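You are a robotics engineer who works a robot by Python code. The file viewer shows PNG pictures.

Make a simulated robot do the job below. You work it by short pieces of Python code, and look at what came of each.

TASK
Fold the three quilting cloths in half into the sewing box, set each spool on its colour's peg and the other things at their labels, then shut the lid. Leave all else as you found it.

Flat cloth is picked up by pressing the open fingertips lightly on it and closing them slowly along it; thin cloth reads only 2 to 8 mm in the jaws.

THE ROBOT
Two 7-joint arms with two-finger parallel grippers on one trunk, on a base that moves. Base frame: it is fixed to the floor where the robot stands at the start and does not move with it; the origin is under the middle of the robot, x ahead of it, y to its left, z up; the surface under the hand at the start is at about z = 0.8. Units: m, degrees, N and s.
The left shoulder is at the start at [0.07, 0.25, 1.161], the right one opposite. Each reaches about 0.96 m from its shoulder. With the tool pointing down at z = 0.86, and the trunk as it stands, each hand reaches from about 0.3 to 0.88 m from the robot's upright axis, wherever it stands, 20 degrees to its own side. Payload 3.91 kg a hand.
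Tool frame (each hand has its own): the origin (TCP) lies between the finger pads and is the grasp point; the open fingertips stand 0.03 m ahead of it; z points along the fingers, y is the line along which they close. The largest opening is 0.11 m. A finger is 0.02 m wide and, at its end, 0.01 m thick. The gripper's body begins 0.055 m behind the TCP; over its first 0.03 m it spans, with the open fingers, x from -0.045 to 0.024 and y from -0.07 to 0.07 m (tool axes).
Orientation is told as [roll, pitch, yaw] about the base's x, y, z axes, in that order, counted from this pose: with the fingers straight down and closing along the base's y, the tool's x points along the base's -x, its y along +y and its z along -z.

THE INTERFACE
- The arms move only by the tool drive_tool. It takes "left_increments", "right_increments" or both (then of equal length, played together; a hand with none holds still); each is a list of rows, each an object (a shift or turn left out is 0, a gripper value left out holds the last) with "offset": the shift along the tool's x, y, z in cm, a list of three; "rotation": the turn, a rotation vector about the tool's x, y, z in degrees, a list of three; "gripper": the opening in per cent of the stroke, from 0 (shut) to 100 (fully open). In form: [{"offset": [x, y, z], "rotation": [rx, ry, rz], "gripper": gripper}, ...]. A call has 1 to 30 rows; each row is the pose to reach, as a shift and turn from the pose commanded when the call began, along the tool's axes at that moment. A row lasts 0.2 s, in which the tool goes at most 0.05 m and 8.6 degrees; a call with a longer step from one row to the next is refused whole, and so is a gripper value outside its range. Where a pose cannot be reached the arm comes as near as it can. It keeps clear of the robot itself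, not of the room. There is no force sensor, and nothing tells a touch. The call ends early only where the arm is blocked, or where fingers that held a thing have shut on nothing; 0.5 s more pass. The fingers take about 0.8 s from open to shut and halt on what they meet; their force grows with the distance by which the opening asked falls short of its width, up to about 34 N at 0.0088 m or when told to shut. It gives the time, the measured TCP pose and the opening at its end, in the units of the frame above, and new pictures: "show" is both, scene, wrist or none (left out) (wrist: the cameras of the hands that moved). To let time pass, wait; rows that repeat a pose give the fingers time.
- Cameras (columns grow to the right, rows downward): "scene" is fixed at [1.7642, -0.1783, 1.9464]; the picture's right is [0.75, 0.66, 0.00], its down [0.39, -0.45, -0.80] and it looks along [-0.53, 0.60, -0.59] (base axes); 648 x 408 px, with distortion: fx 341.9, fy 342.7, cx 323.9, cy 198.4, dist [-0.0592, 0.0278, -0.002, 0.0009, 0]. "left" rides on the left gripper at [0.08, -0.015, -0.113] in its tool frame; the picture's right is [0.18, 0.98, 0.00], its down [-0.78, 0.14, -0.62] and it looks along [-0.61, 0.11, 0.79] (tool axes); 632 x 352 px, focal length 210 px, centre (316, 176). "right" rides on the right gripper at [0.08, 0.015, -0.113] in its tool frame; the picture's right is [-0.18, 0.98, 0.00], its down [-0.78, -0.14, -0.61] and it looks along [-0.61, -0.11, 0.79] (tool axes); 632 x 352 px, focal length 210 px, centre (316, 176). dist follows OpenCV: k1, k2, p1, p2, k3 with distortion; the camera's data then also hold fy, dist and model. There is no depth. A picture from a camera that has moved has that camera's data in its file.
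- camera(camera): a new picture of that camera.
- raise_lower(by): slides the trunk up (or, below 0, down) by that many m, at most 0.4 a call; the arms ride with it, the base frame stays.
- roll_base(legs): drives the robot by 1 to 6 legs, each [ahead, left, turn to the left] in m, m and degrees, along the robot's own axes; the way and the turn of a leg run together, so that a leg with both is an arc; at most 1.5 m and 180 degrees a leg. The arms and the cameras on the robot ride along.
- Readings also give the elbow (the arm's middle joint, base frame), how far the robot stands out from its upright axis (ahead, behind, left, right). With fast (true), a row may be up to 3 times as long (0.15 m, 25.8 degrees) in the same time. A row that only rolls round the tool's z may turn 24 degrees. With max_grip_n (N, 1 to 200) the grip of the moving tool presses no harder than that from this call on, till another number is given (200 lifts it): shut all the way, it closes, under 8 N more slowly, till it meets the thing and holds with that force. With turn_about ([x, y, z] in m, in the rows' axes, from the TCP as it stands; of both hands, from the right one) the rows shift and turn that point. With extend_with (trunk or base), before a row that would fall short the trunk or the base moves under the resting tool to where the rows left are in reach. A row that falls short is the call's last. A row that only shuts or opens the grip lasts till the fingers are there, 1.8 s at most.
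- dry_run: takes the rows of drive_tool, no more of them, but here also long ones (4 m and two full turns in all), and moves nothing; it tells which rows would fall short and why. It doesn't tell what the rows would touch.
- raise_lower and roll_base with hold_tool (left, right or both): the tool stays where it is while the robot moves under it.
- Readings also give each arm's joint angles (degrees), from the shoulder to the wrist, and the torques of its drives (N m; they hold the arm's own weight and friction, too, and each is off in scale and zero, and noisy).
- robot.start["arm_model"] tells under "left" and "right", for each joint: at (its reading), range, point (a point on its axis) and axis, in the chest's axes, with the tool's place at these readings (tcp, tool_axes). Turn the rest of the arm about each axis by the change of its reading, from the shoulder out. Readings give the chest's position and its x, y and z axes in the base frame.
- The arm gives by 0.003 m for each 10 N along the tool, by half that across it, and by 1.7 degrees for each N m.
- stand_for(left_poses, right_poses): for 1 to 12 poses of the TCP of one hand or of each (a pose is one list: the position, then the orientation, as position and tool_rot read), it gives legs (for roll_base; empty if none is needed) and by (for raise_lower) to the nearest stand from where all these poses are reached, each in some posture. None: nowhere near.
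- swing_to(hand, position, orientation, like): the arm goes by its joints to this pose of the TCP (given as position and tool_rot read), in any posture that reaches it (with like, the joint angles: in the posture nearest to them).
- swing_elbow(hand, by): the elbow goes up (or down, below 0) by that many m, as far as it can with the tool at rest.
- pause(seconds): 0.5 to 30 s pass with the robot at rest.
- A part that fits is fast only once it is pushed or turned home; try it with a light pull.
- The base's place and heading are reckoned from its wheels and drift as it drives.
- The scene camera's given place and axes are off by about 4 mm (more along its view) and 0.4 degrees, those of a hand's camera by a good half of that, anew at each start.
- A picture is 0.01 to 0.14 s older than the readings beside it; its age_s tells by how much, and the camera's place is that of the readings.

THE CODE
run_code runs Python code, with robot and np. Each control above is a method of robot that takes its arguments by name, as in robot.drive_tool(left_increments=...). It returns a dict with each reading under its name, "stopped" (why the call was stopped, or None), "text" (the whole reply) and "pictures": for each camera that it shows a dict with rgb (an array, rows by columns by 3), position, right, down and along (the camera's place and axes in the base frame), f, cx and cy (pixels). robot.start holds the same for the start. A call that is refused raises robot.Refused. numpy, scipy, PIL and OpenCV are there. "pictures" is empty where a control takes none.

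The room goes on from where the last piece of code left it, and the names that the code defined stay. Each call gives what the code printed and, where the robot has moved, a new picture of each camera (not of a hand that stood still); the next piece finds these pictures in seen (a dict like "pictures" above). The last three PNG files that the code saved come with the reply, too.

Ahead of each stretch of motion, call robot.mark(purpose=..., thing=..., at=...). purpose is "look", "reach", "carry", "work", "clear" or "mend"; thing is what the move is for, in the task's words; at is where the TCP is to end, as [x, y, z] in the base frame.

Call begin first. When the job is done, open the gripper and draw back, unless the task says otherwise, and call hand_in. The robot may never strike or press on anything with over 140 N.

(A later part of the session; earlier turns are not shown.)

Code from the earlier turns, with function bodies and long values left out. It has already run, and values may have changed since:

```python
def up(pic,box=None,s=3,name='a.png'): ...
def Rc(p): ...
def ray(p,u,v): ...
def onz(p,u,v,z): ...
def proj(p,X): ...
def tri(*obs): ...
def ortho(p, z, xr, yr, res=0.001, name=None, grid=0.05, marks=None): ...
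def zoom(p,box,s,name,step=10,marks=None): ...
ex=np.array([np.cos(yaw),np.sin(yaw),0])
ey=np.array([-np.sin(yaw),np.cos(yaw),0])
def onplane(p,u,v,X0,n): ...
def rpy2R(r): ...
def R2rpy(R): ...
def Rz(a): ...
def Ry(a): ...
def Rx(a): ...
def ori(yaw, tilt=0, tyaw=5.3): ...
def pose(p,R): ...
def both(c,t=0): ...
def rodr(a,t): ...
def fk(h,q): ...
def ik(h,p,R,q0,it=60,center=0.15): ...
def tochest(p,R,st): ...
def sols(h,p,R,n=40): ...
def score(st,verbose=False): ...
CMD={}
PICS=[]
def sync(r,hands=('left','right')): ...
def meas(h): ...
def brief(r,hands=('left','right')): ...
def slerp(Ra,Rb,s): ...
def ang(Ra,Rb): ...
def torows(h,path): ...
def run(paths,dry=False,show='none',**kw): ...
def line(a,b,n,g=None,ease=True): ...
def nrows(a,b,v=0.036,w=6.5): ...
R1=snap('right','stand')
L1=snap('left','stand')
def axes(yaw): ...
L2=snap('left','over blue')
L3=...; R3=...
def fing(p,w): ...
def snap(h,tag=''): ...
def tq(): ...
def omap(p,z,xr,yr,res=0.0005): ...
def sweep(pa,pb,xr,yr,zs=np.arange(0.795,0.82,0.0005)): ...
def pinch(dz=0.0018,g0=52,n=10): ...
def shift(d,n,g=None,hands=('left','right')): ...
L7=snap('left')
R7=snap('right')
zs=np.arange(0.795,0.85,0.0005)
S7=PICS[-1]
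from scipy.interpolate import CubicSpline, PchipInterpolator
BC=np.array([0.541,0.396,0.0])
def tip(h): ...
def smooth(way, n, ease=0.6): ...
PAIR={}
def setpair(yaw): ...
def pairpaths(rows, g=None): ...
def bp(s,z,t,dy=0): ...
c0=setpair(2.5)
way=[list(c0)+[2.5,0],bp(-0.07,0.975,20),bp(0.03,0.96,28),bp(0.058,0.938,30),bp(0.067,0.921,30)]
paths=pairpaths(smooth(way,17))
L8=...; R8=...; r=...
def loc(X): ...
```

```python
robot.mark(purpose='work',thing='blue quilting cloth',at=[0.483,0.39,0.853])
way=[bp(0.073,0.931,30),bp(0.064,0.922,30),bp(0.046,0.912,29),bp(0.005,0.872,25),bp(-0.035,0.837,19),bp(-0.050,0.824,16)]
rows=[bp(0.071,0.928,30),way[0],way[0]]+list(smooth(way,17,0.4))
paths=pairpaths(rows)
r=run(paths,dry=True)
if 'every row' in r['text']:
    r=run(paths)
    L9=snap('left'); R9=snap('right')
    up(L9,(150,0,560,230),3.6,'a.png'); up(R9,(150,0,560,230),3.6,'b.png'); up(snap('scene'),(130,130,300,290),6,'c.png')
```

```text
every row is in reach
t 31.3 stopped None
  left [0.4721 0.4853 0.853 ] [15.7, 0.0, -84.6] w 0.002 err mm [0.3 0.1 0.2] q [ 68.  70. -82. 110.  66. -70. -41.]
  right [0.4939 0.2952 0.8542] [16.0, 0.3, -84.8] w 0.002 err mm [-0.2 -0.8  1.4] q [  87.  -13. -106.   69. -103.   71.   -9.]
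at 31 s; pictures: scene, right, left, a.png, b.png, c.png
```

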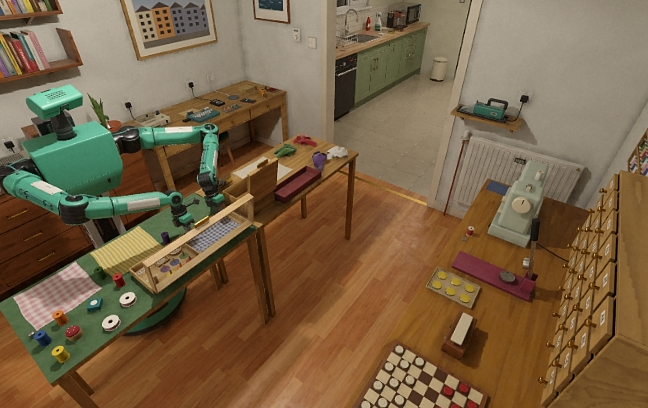

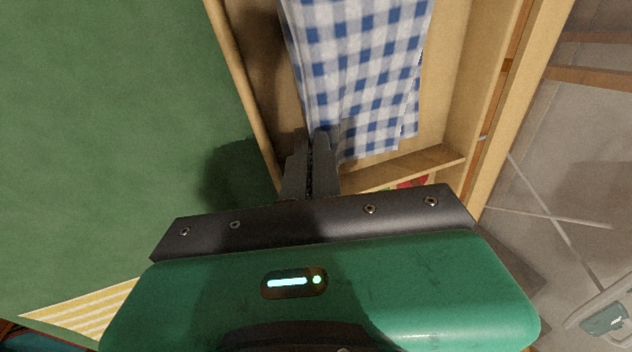

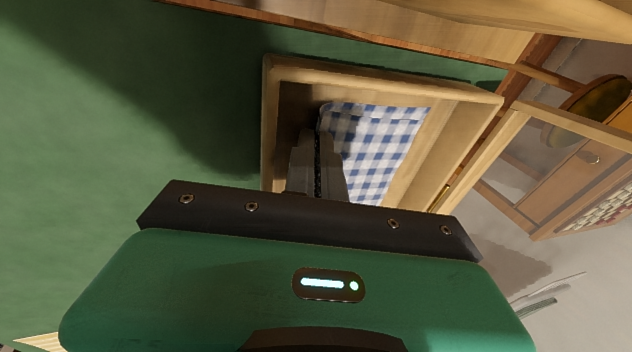

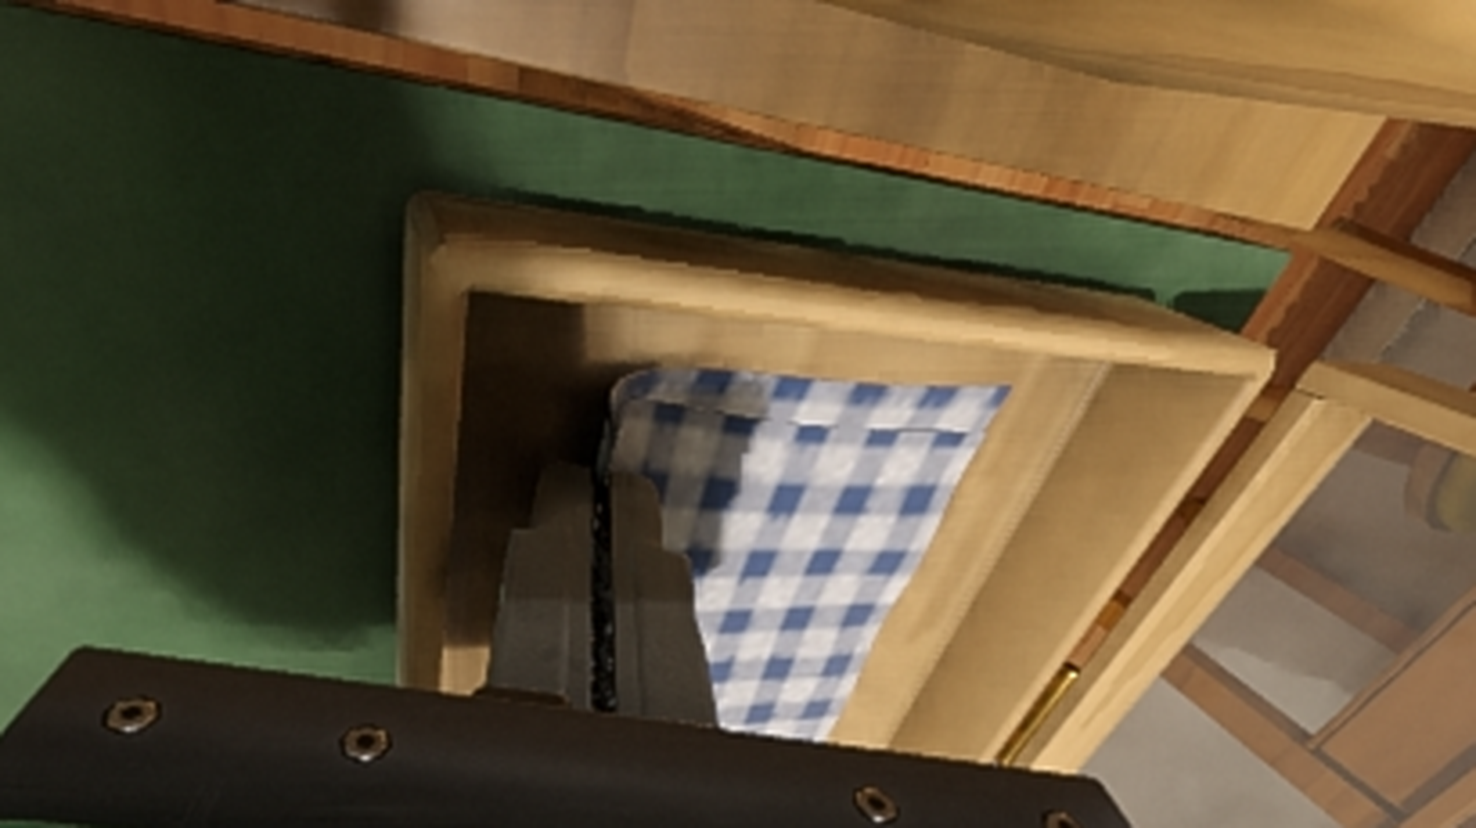

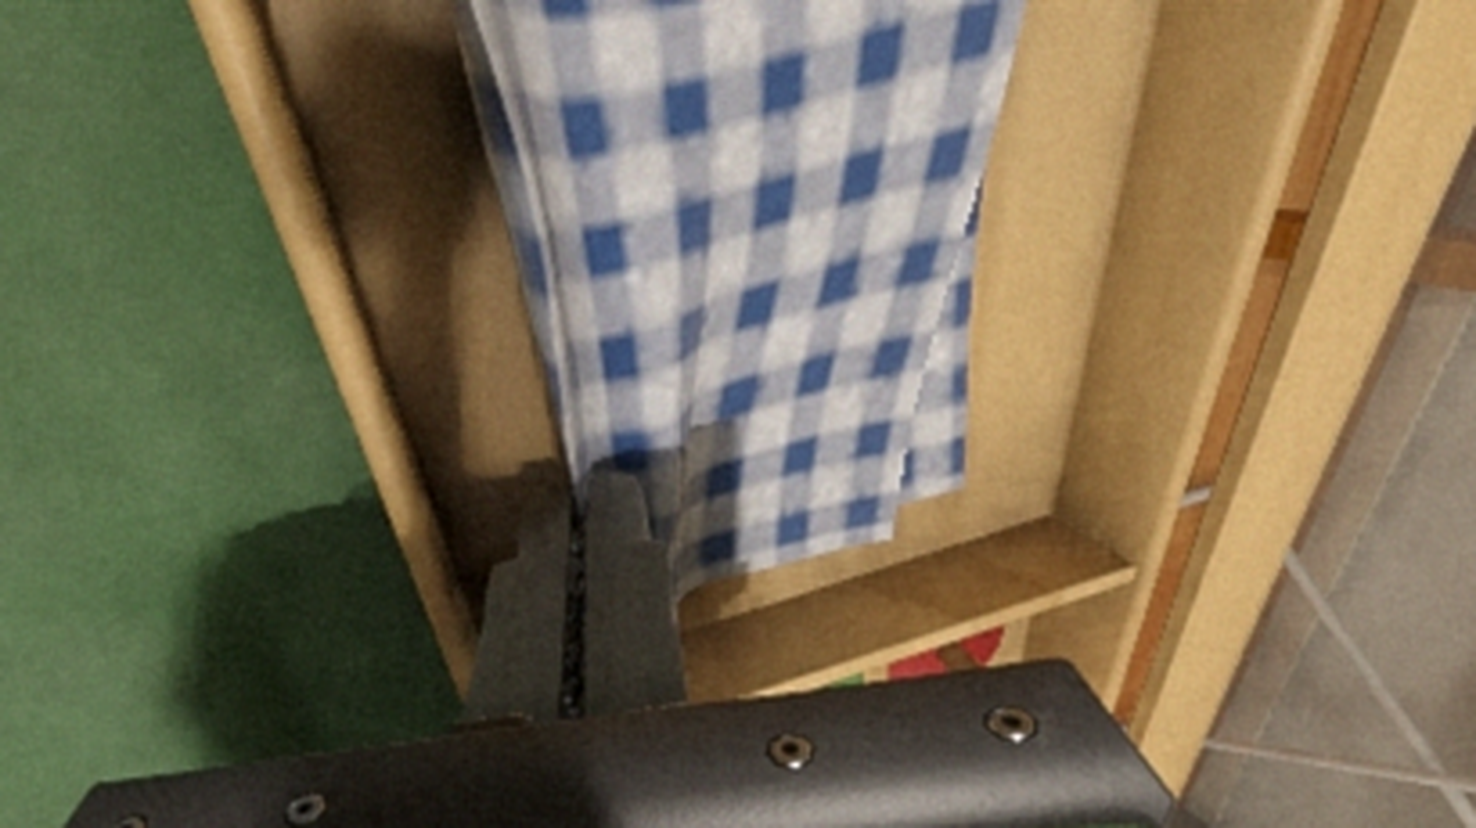

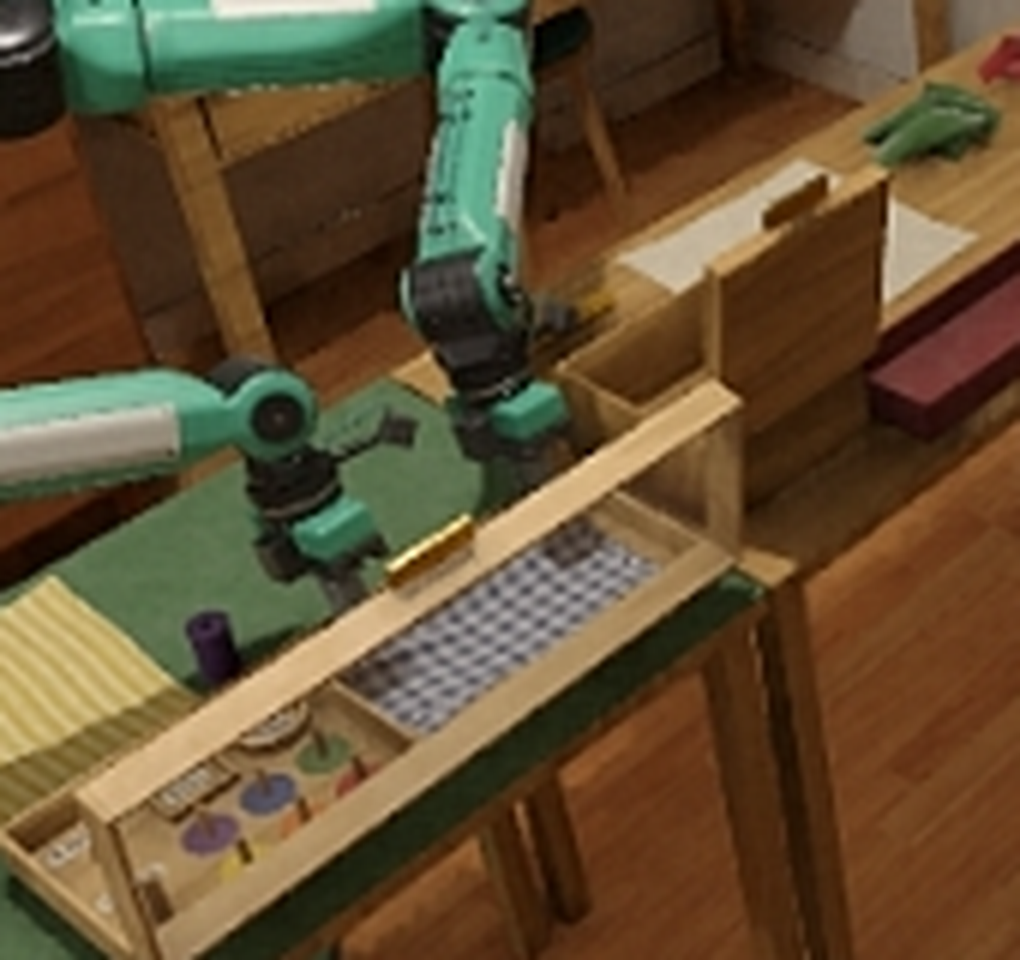

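```python
robot.mark(purpose='clear',thing='blue quilting cloth',at=[0.44,0.385,0.96])
rows=[bp(-0.050,0.823,16),bp(-0.050,0.823,16),bp(-0.052,0.829,17),bp(-0.056,0.837,17),bp(-0.062,0.848,17),bp(-0.070,0.865,15),bp(-0.078,0.89,10),bp(-0.085,0.915,5),bp(-0.09,0.935,0)]
g=[15,15,15,15,15,15,25,35,42]
r=run(pairpaths(rows,g))
L10=snap('left'); R10=snap('right')
ortho(L10,0.812,(0.40,0.68),(0.22,0.58),0.0004,'a.png',grid=0.02); ortho(R10,0.812,(0.40,0.68),(0.12,0.48),0.0004,'b.png',grid=0.02); up(snap('scene'),(130,130,300,290),6,'c.png')
```

```text
t 33.6 stopped None
  left [0.4401 0.4819 0.9653] [0.0, -0.2, -84.6] w 0.046 err mm [-0.2 -0.4  0.3] q [ 79.  70. -77. 109.  87. -93. -46.]
  right [0.4613 0.2924 0.966 ] [-0.1, 0.1, -84.6] w 0.046 err mm [-1.2 -0.7  1. ] q [ 93. -12. -95.  67. -85.  86. -16.]
at 34 s; pictures: scene, right, left, a.png, b.png, c.png
```

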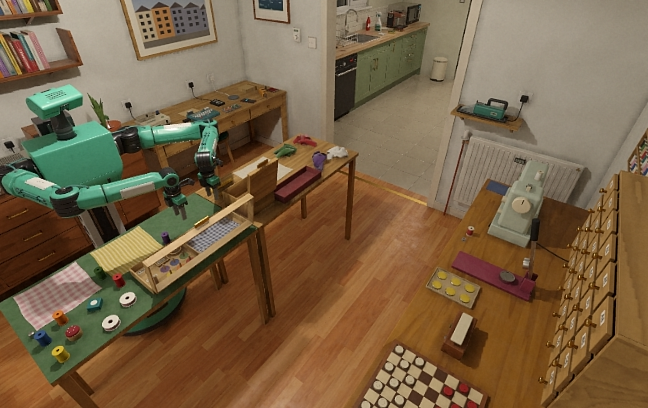

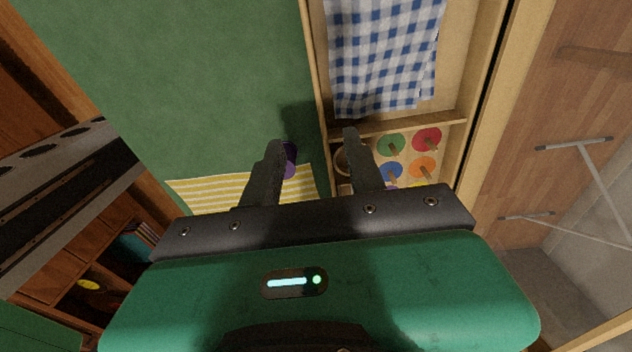

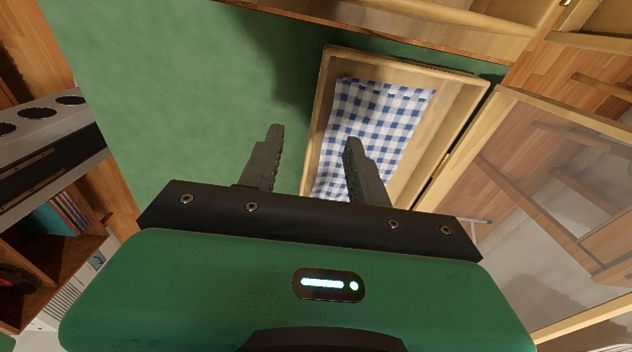

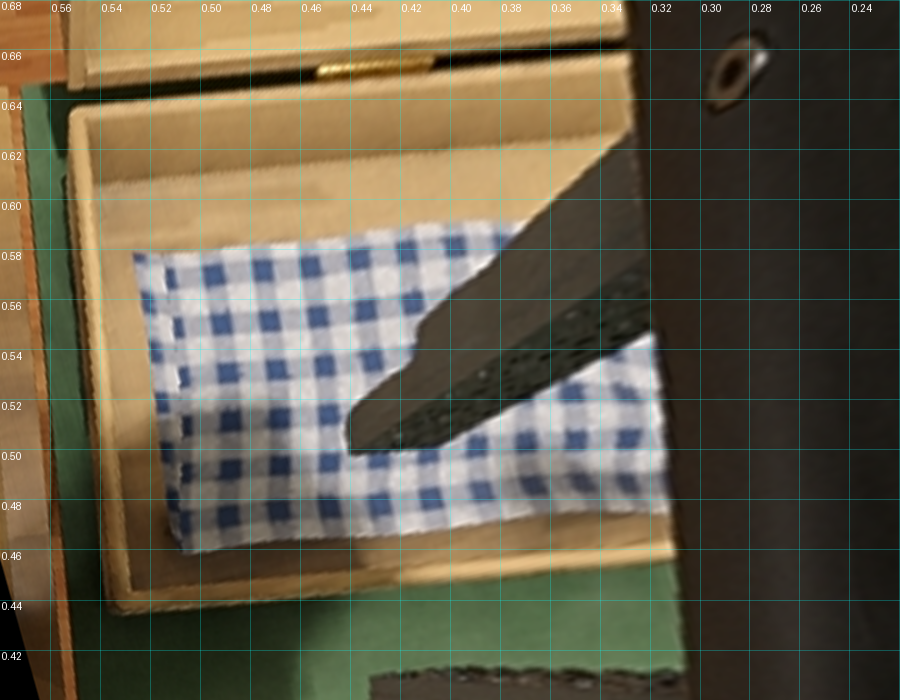

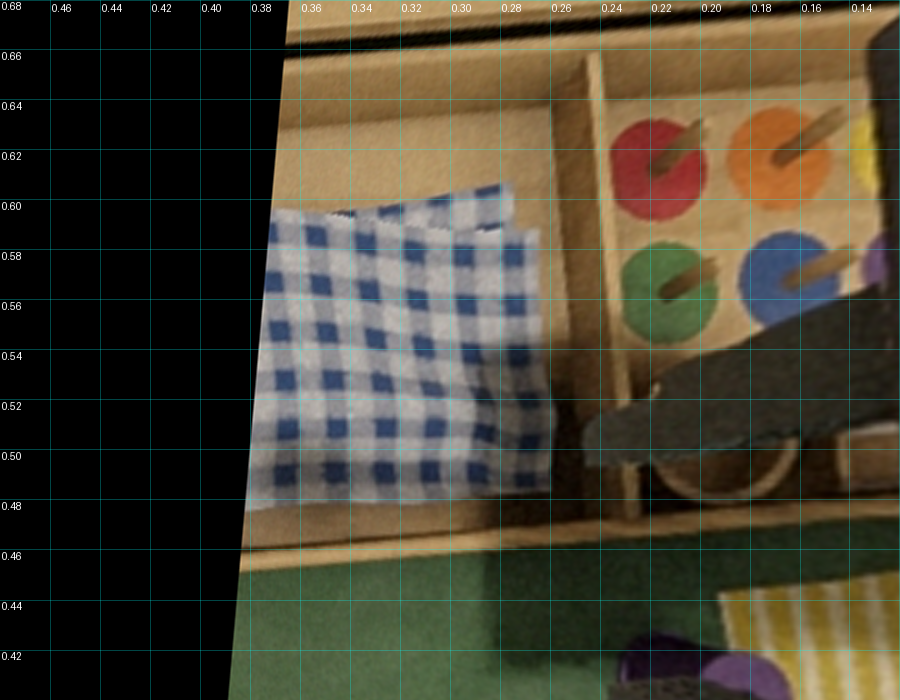

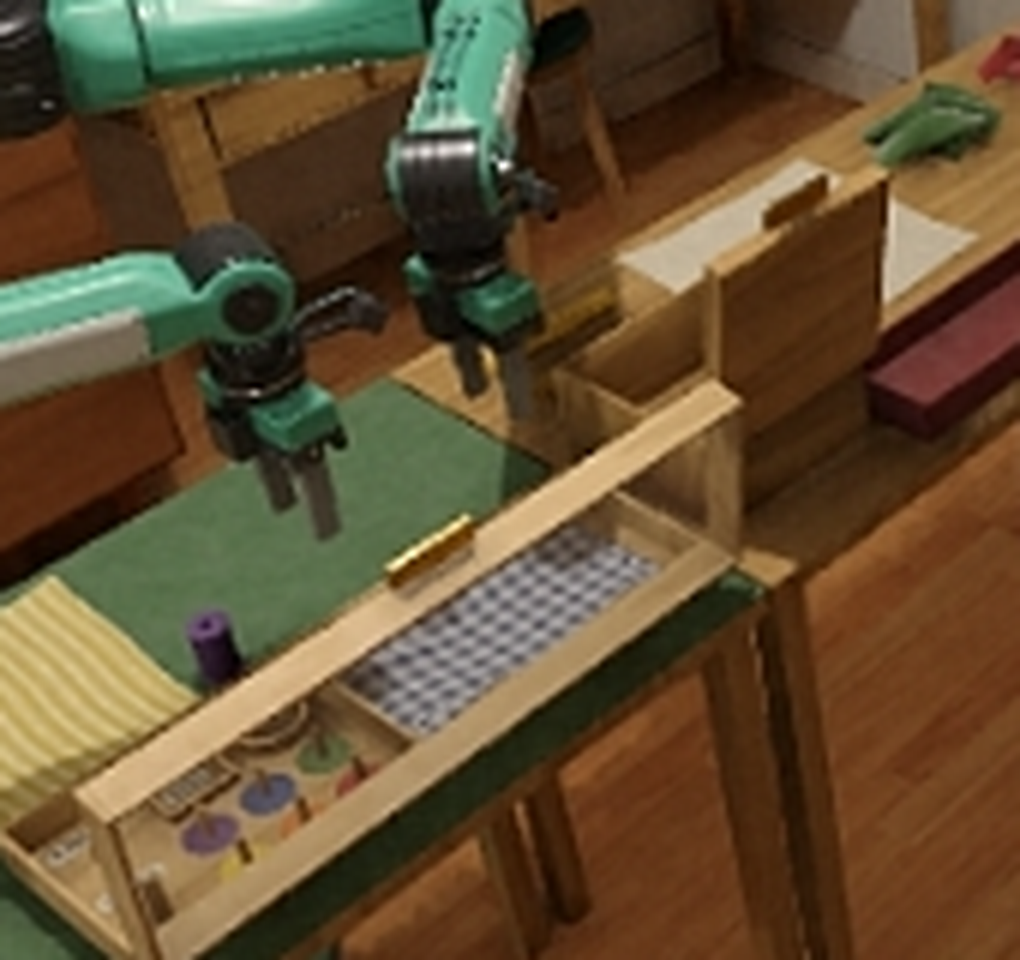

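```python
robot.mark(purpose='reach',thing='yellow quilting cloth',at=[0.318,0.055,0.831])
c0=setpair(5.3); PAIR['d']=np.array([-0.0023,0.0952,0])
way=[list(c0)+[5.3,0],[0.38,0.22,0.93,4.5,0],[0.32,0.058,0.895,3.5,0]]
paths=pairpaths(smooth(way,13),45)
r=run(paths,dry=True)
if 'every row' in r['text']:
    r=run(paths)
    L11=snap('left'); R11=snap('right')
    ortho(L11,0.801,(0.15,0.51),(-0.05,0.27),0.0004,'a.png',grid=0.02,marks=[meas('left')[0]]); ortho(R11,0.801,(0.15,0.51),(-0.22,0.1),0.0004,'b.png',grid=0.02,marks=[meas('right')[0]])
```

```text
every row is in reach
t 37.5 stopped None
  left [0.3124 0.1527 0.9257] [-0.4, -0.1, -86.4] w 0.049 err mm [ 0.5 -0.2  0.7] q [ 77.  32. -84. 128.  80. -96.   9.]
  right [ 0.327  -0.0378  0.9249] [0.1, 0.0, -86.7] w 0.05 err mm [-1.1 -0.9 -0.1] q [  94.   38. -102.  129.  -94.   80.   -3.]
at 38 s; pictures: scene, right, left, a.png, b.png
```

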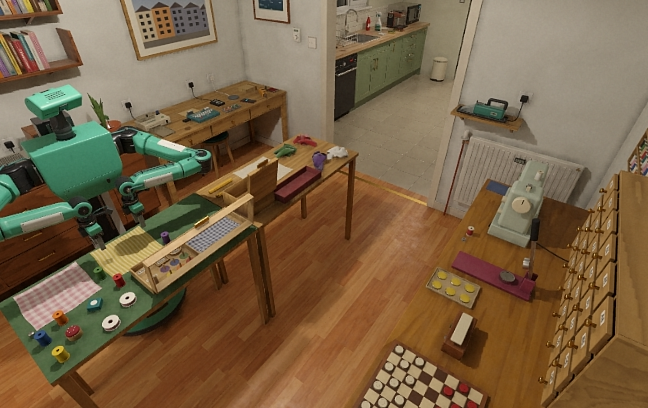

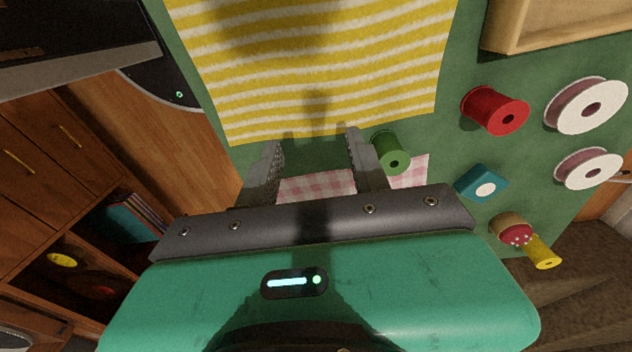

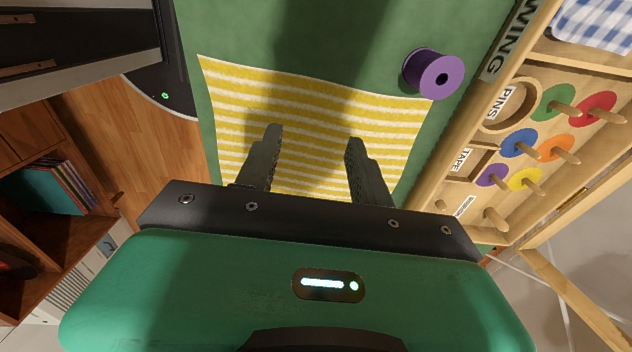

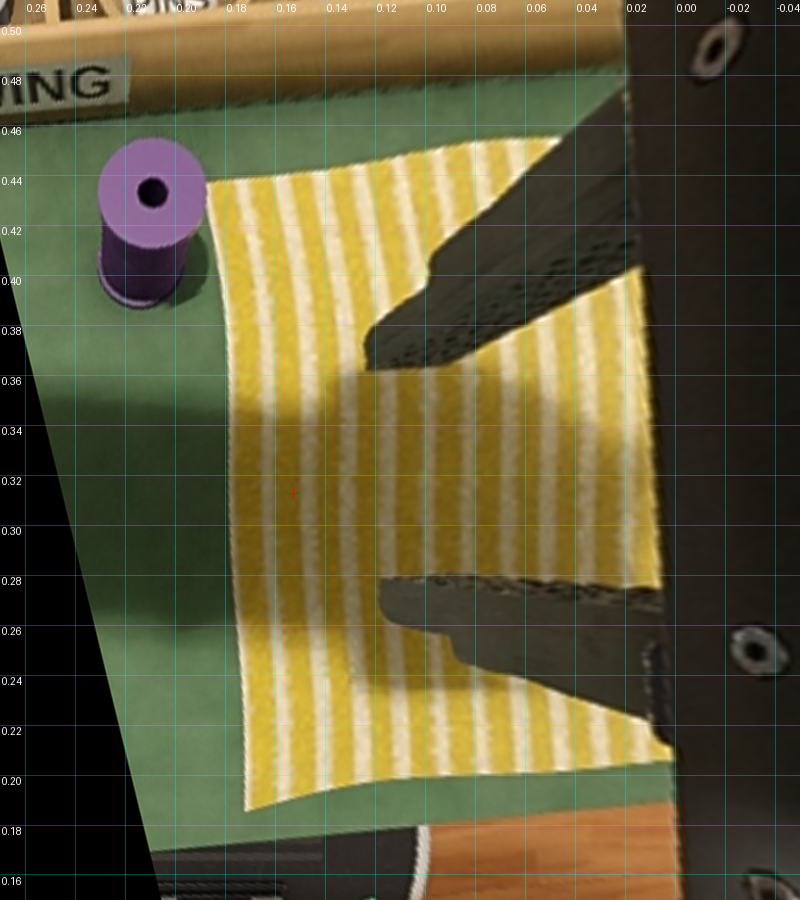

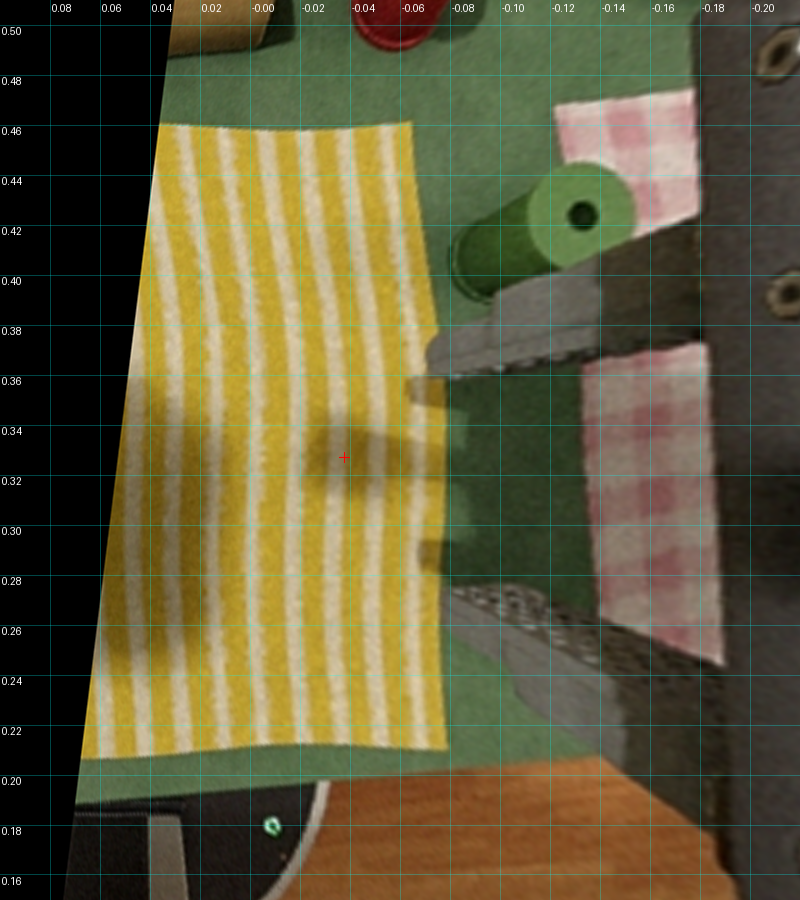

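```python
RC=ori(-86.2)
pl=np.array([0.318,0.1455,0.831]); pr=np.array([0.336,-0.0445,0.831])
def down(pl,pr,RC,g=None):
    paths={}
    for h,p in (('left',pl),('right',pr)):
        mid=(p+[0,0,0.012],RC)
        paths[h]=line(CMD[h],mid,5,g=g)+line(mid,(p,RC),3,ease=False)
    r=run(paths); tq()
    a=snap('left'); b=snap('right')
    c=meas('left')[0]; ortho(a,0.801,(c[0]-0.16,c[0]+0.16),(c[1]-0.1,c[1]+0.08),0.0004,'a.png',grid=0.02,marks=[c])
    c=meas('right')[0]; ortho(b,0.801,(c[0]-0.16,c[0]+0.16),(c[1]-0.08,c[1]+0.1),0.0004,'b.png',grid=0.02,marks=[c])
    return a,b
L12,R12=down(pl,pr,RC)
```

```text
t 39.5 stopped None
  left [0.3179 0.1456 0.8327] [-0.3, -0.1, -86.4] w 0.049 err mm [-0.1  0.1  1.7] q [ 69.  31. -91. 122.  68. -90.   6.]
  right [ 0.3353 -0.0456  0.8325] [0.2, -0.2, -86.2] w 0.0498 err mm [-0.7 -1.1  1.5] q [  86.   37. -109.  124. -106.   74.   -4.]
  tq left [26.69, 0.42, 10.54, 3.27, -0.08, -0.01, 0.06]
  tq right [16.56, -0.88, 3.1, 3.77, -0.08, -0.04, -0.04]
at 39 s; pictures: scene, right, left, a.png, b.png
```

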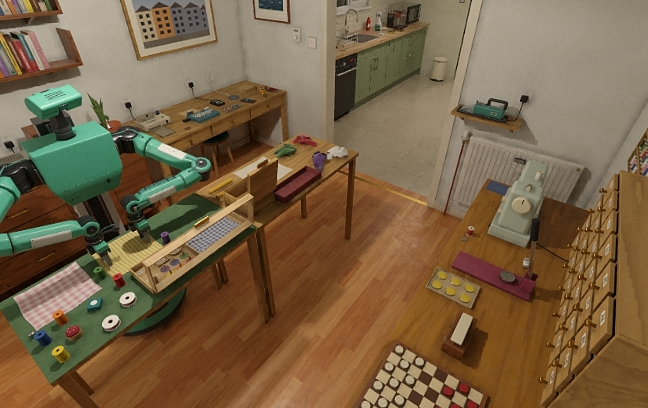

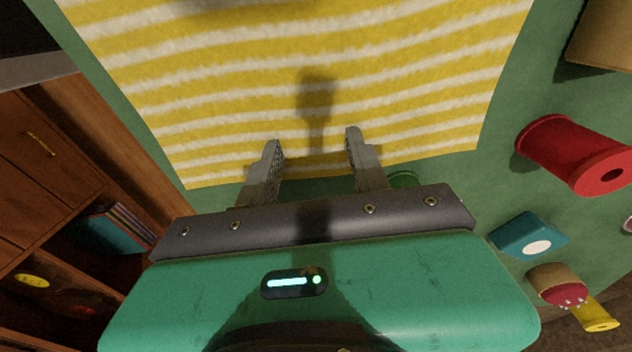

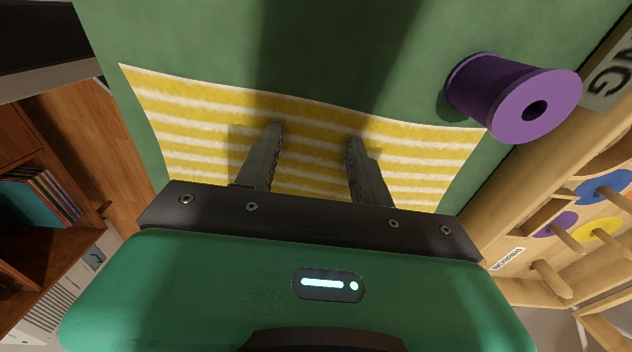

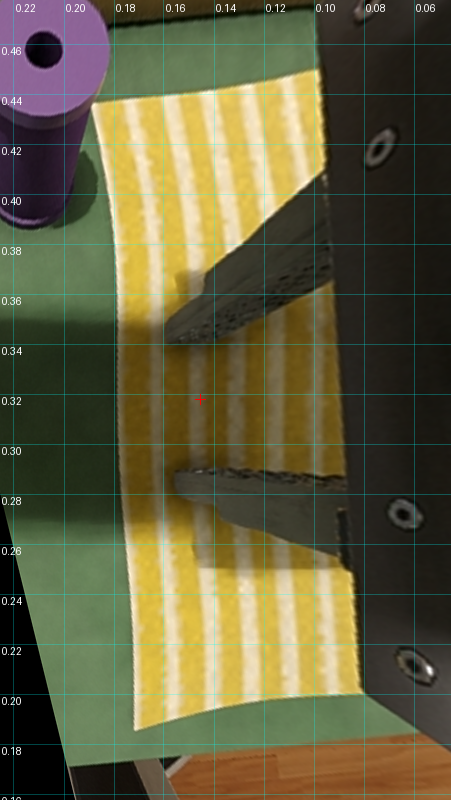

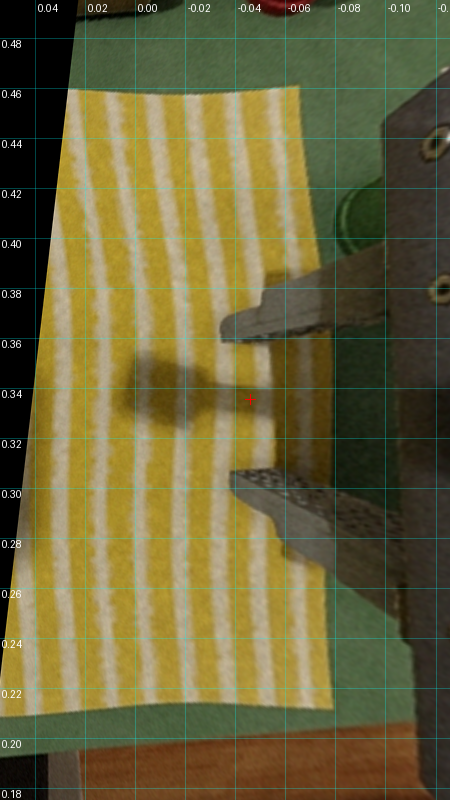

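```python
robot.mark(purpose='work',thing='yellow quilting cloth',at=[0.327,0.05,0.831])
r=pinch(dz=0.0,g0=45,n=10)
def both_maps():
    a=snap('left'); b=snap('right')
    c=meas('left')[0]; ortho(a,0.801,(c[0]-0.16,c[0]+0.16),(c[1]-0.1,c[1]+0.08),0.0004,'a.png',grid=0.02,marks=[c])
    c=meas('right')[0]; ortho(b,0.801,(c[0]-0.16,c[0]+0.16),(c[1]-0.08,c[1]+0.1),0.0004,'b.png',grid=0.02,marks=[c])
    return a,b
L13,R13=both_maps()
```

```text
t 42.6 stopped None
  left [0.3181 0.1451 0.8324] [-0.2, 0.0, -86.0] w 0.0018 err mm [ 0.1 -0.4  1.4] q [ 69.  31. -92. 122.  68. -89.   6.]
  right [ 0.3346 -0.045   0.8324] [0.1, 0.0, -86.1] w 0.0018 err mm [-1.4 -0.5  1.4] q [  86.   37. -109.  124. -106.   74.   -5.]
at 43 s; pictures: scene, right, left, a.png, b.png
```

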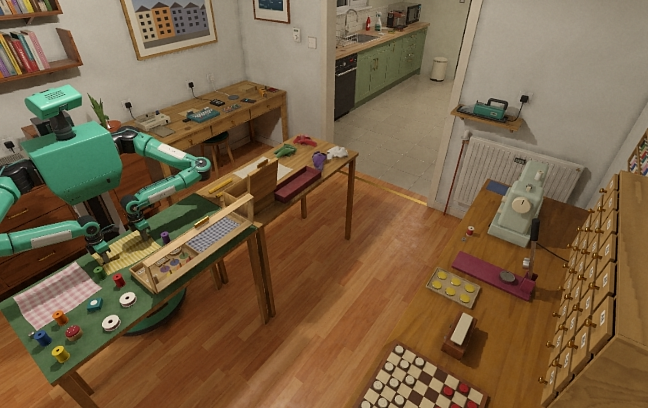

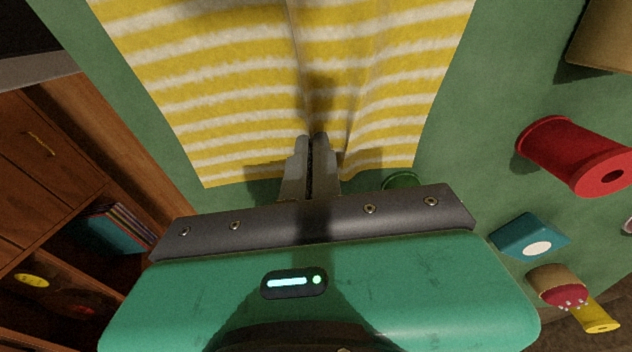

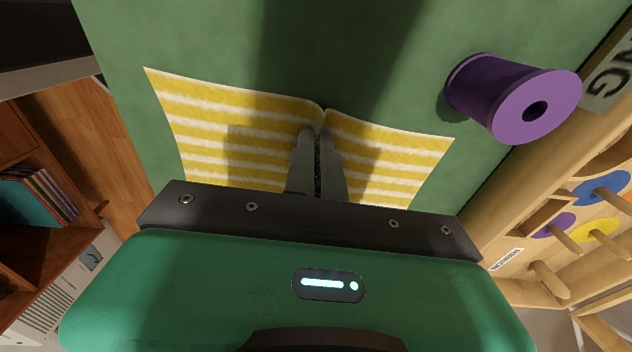

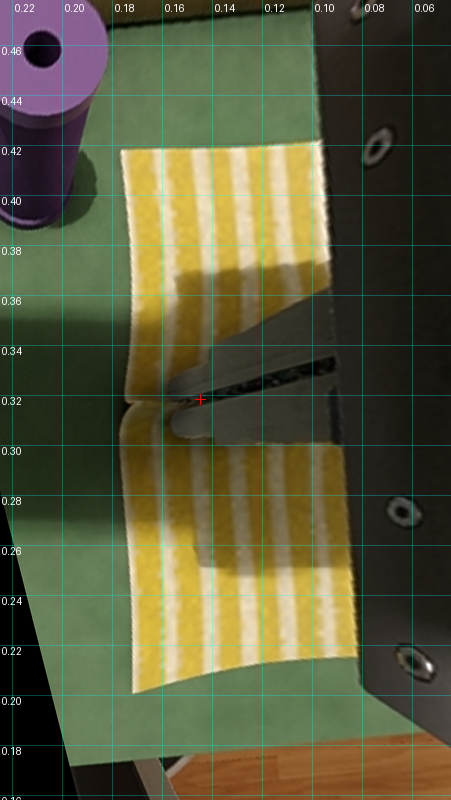

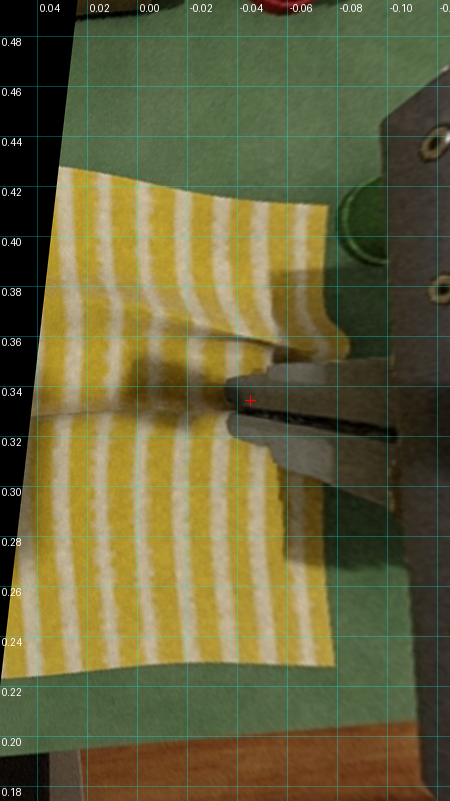

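```python
r=run(shift([0,0,0.18],11))
L14=snap('left'); R14=snap('right')
up(L14,(180,0,450,200),5,'a.png'); up(R14,(180,0,450,200),5,'b.png'); S14=snap('scene'); up(S14,(60,170,190,290),8,'c.png')
```

```text
t 45.3 stopped None
  left [0.3186 0.1454 1.0127] [-0.2, -0.1, -86.0] w 0.0018 err mm [ 0.6 -0.1  1.7] q [ 86.  30. -79. 126.  93. -99.  10.]
  right [ 0.3344 -0.0454  1.0115] [0.0, 0.5, -86.1] w 0.0018 err mm [-1.6 -0.9  0.5] q [102.  40. -96. 128. -82.  85.  -7.]
at 46 s; pictures: scene, right, left, a.png, b.png, c.png
```

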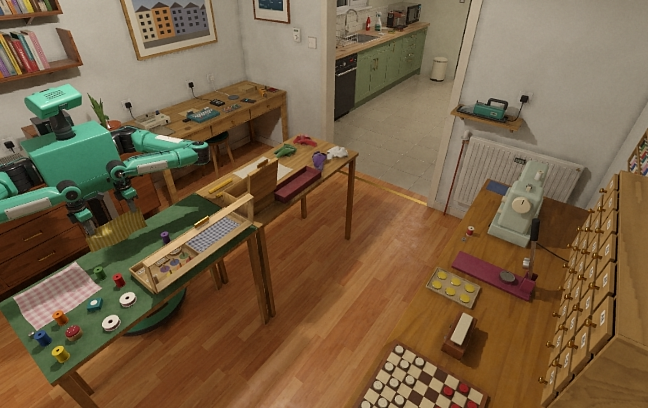

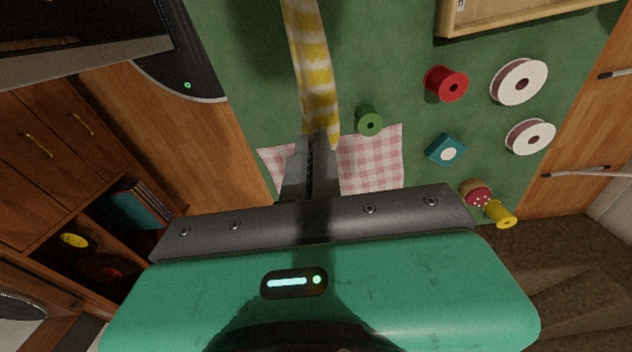

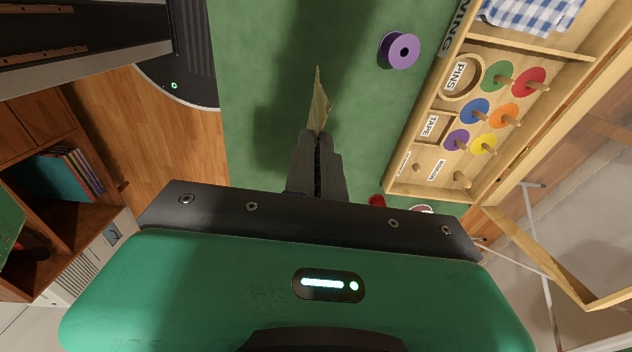

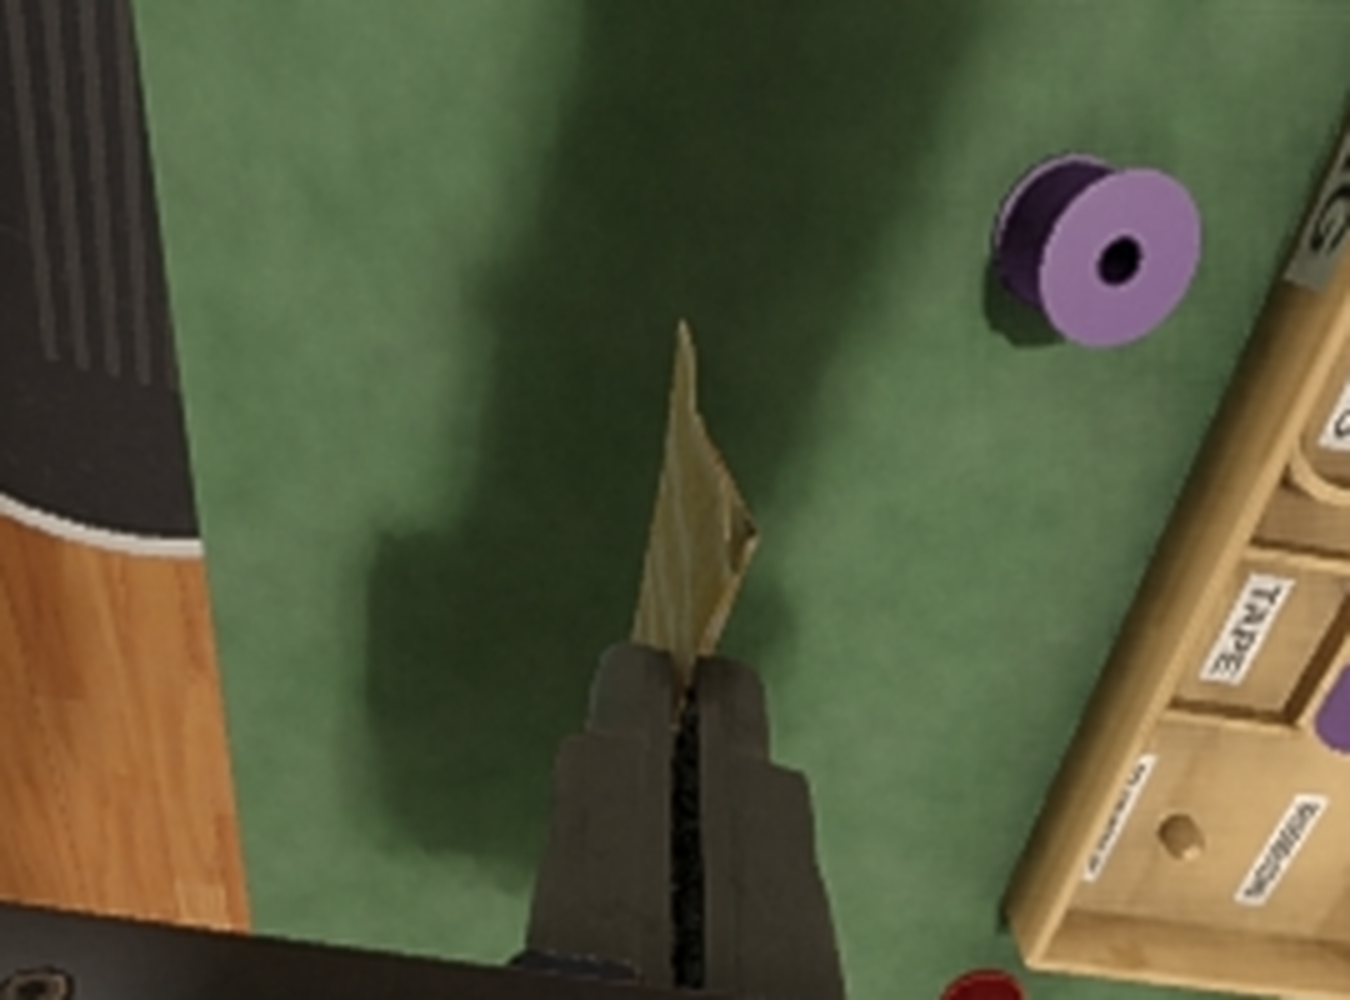

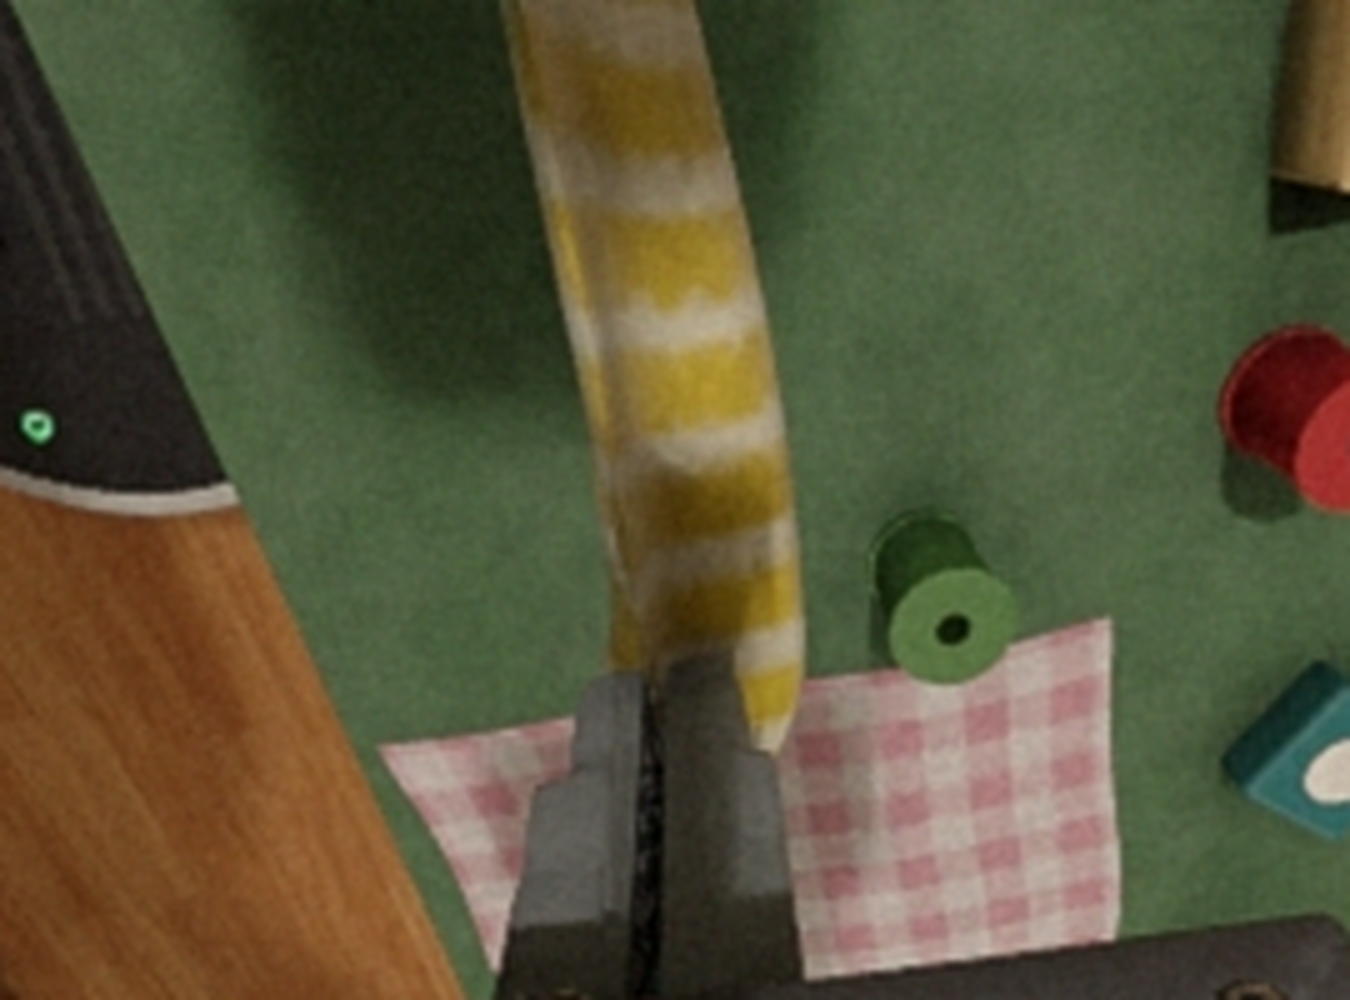

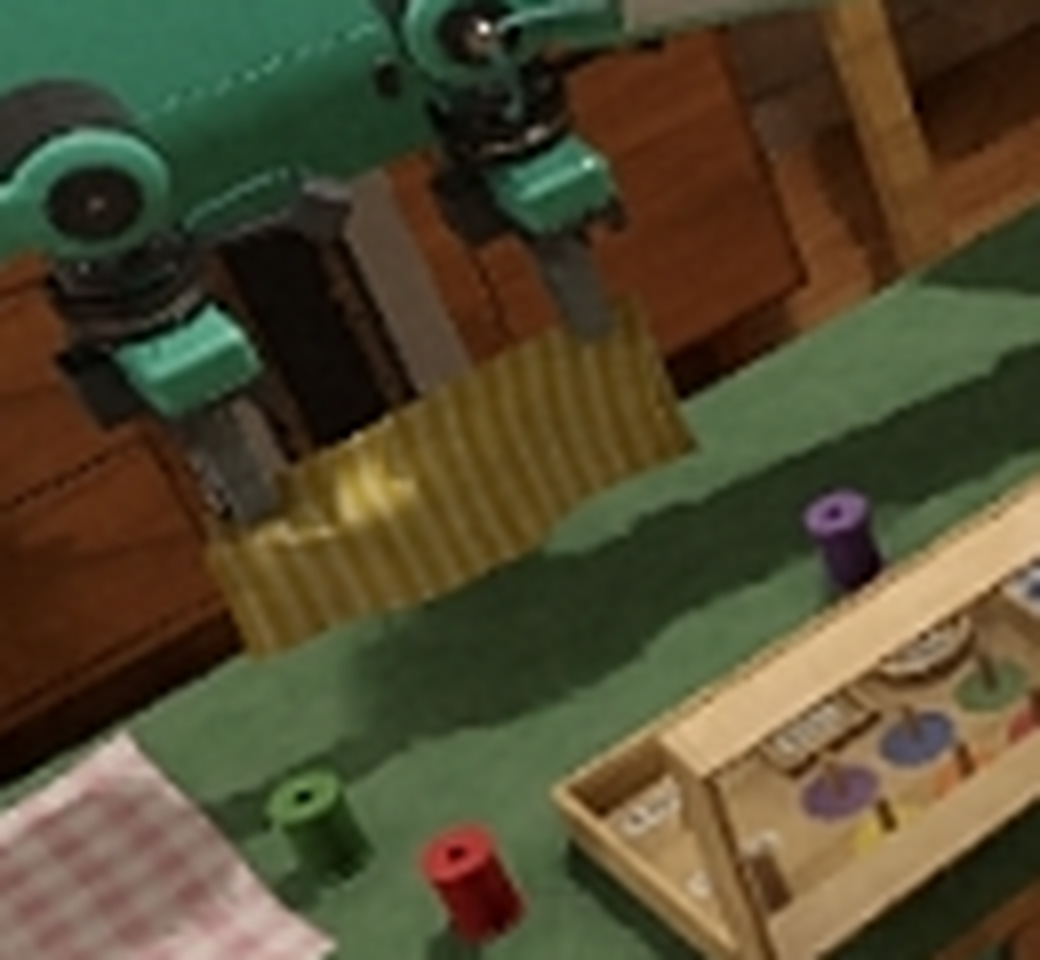

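```python
c0=setpair(3.8); print(c0,PAIR)
PAIR['d'][0]=-0.0023
way=[list(c0)+[3.8,0],[0.38,0.22,1.0,4.5,8],bp(-0.06,0.99,19,-0.025),bp(0.025,0.972,27),bp(0.062,0.952,30),bp(0.072,0.937,30)]
paths=pairpaths(smooth(way,21))
r=run(paths,dry=True)
def views():
    a=snap('left'); b=snap('right'); s=snap('scene')
    up(a,(150,0,560,230),3.6,'a.png'); up(b,(150,0,560,230),3.6,'b.png'); up(s,(130,130,300,290),6,'c.png'); return a,b
if 'every row' in r['text']:
    robot.mark(purpose='carry',thing='yellow quilting cloth',at=[0.483,0.39,0.857])
    r=run(paths); L15,R15=views()
```

```text
[0.327  0.0505 0.981 ] {'d': array([-0.0027,  0.0954,  0.    ])}
every row is in reach
t 51.7 stopped None
  left [0.5868 0.4968 0.9627] [29.5, 0.0, -84.6] w 0.0018 err mm [ 0.1  0.8 -0.3] q [ 77.  64. -77.  99.  64. -69. -47.]
  right [0.6085 0.3052 0.9638] [29.7, 0.0, -84.6] w 0.0018 err mm [-0.4 -1.3  0.8] q [  95.  -16. -104.   54. -106.   68.  -19.]
at 52 s; pictures: scene, right, left, a.png, b.png, c.png
```

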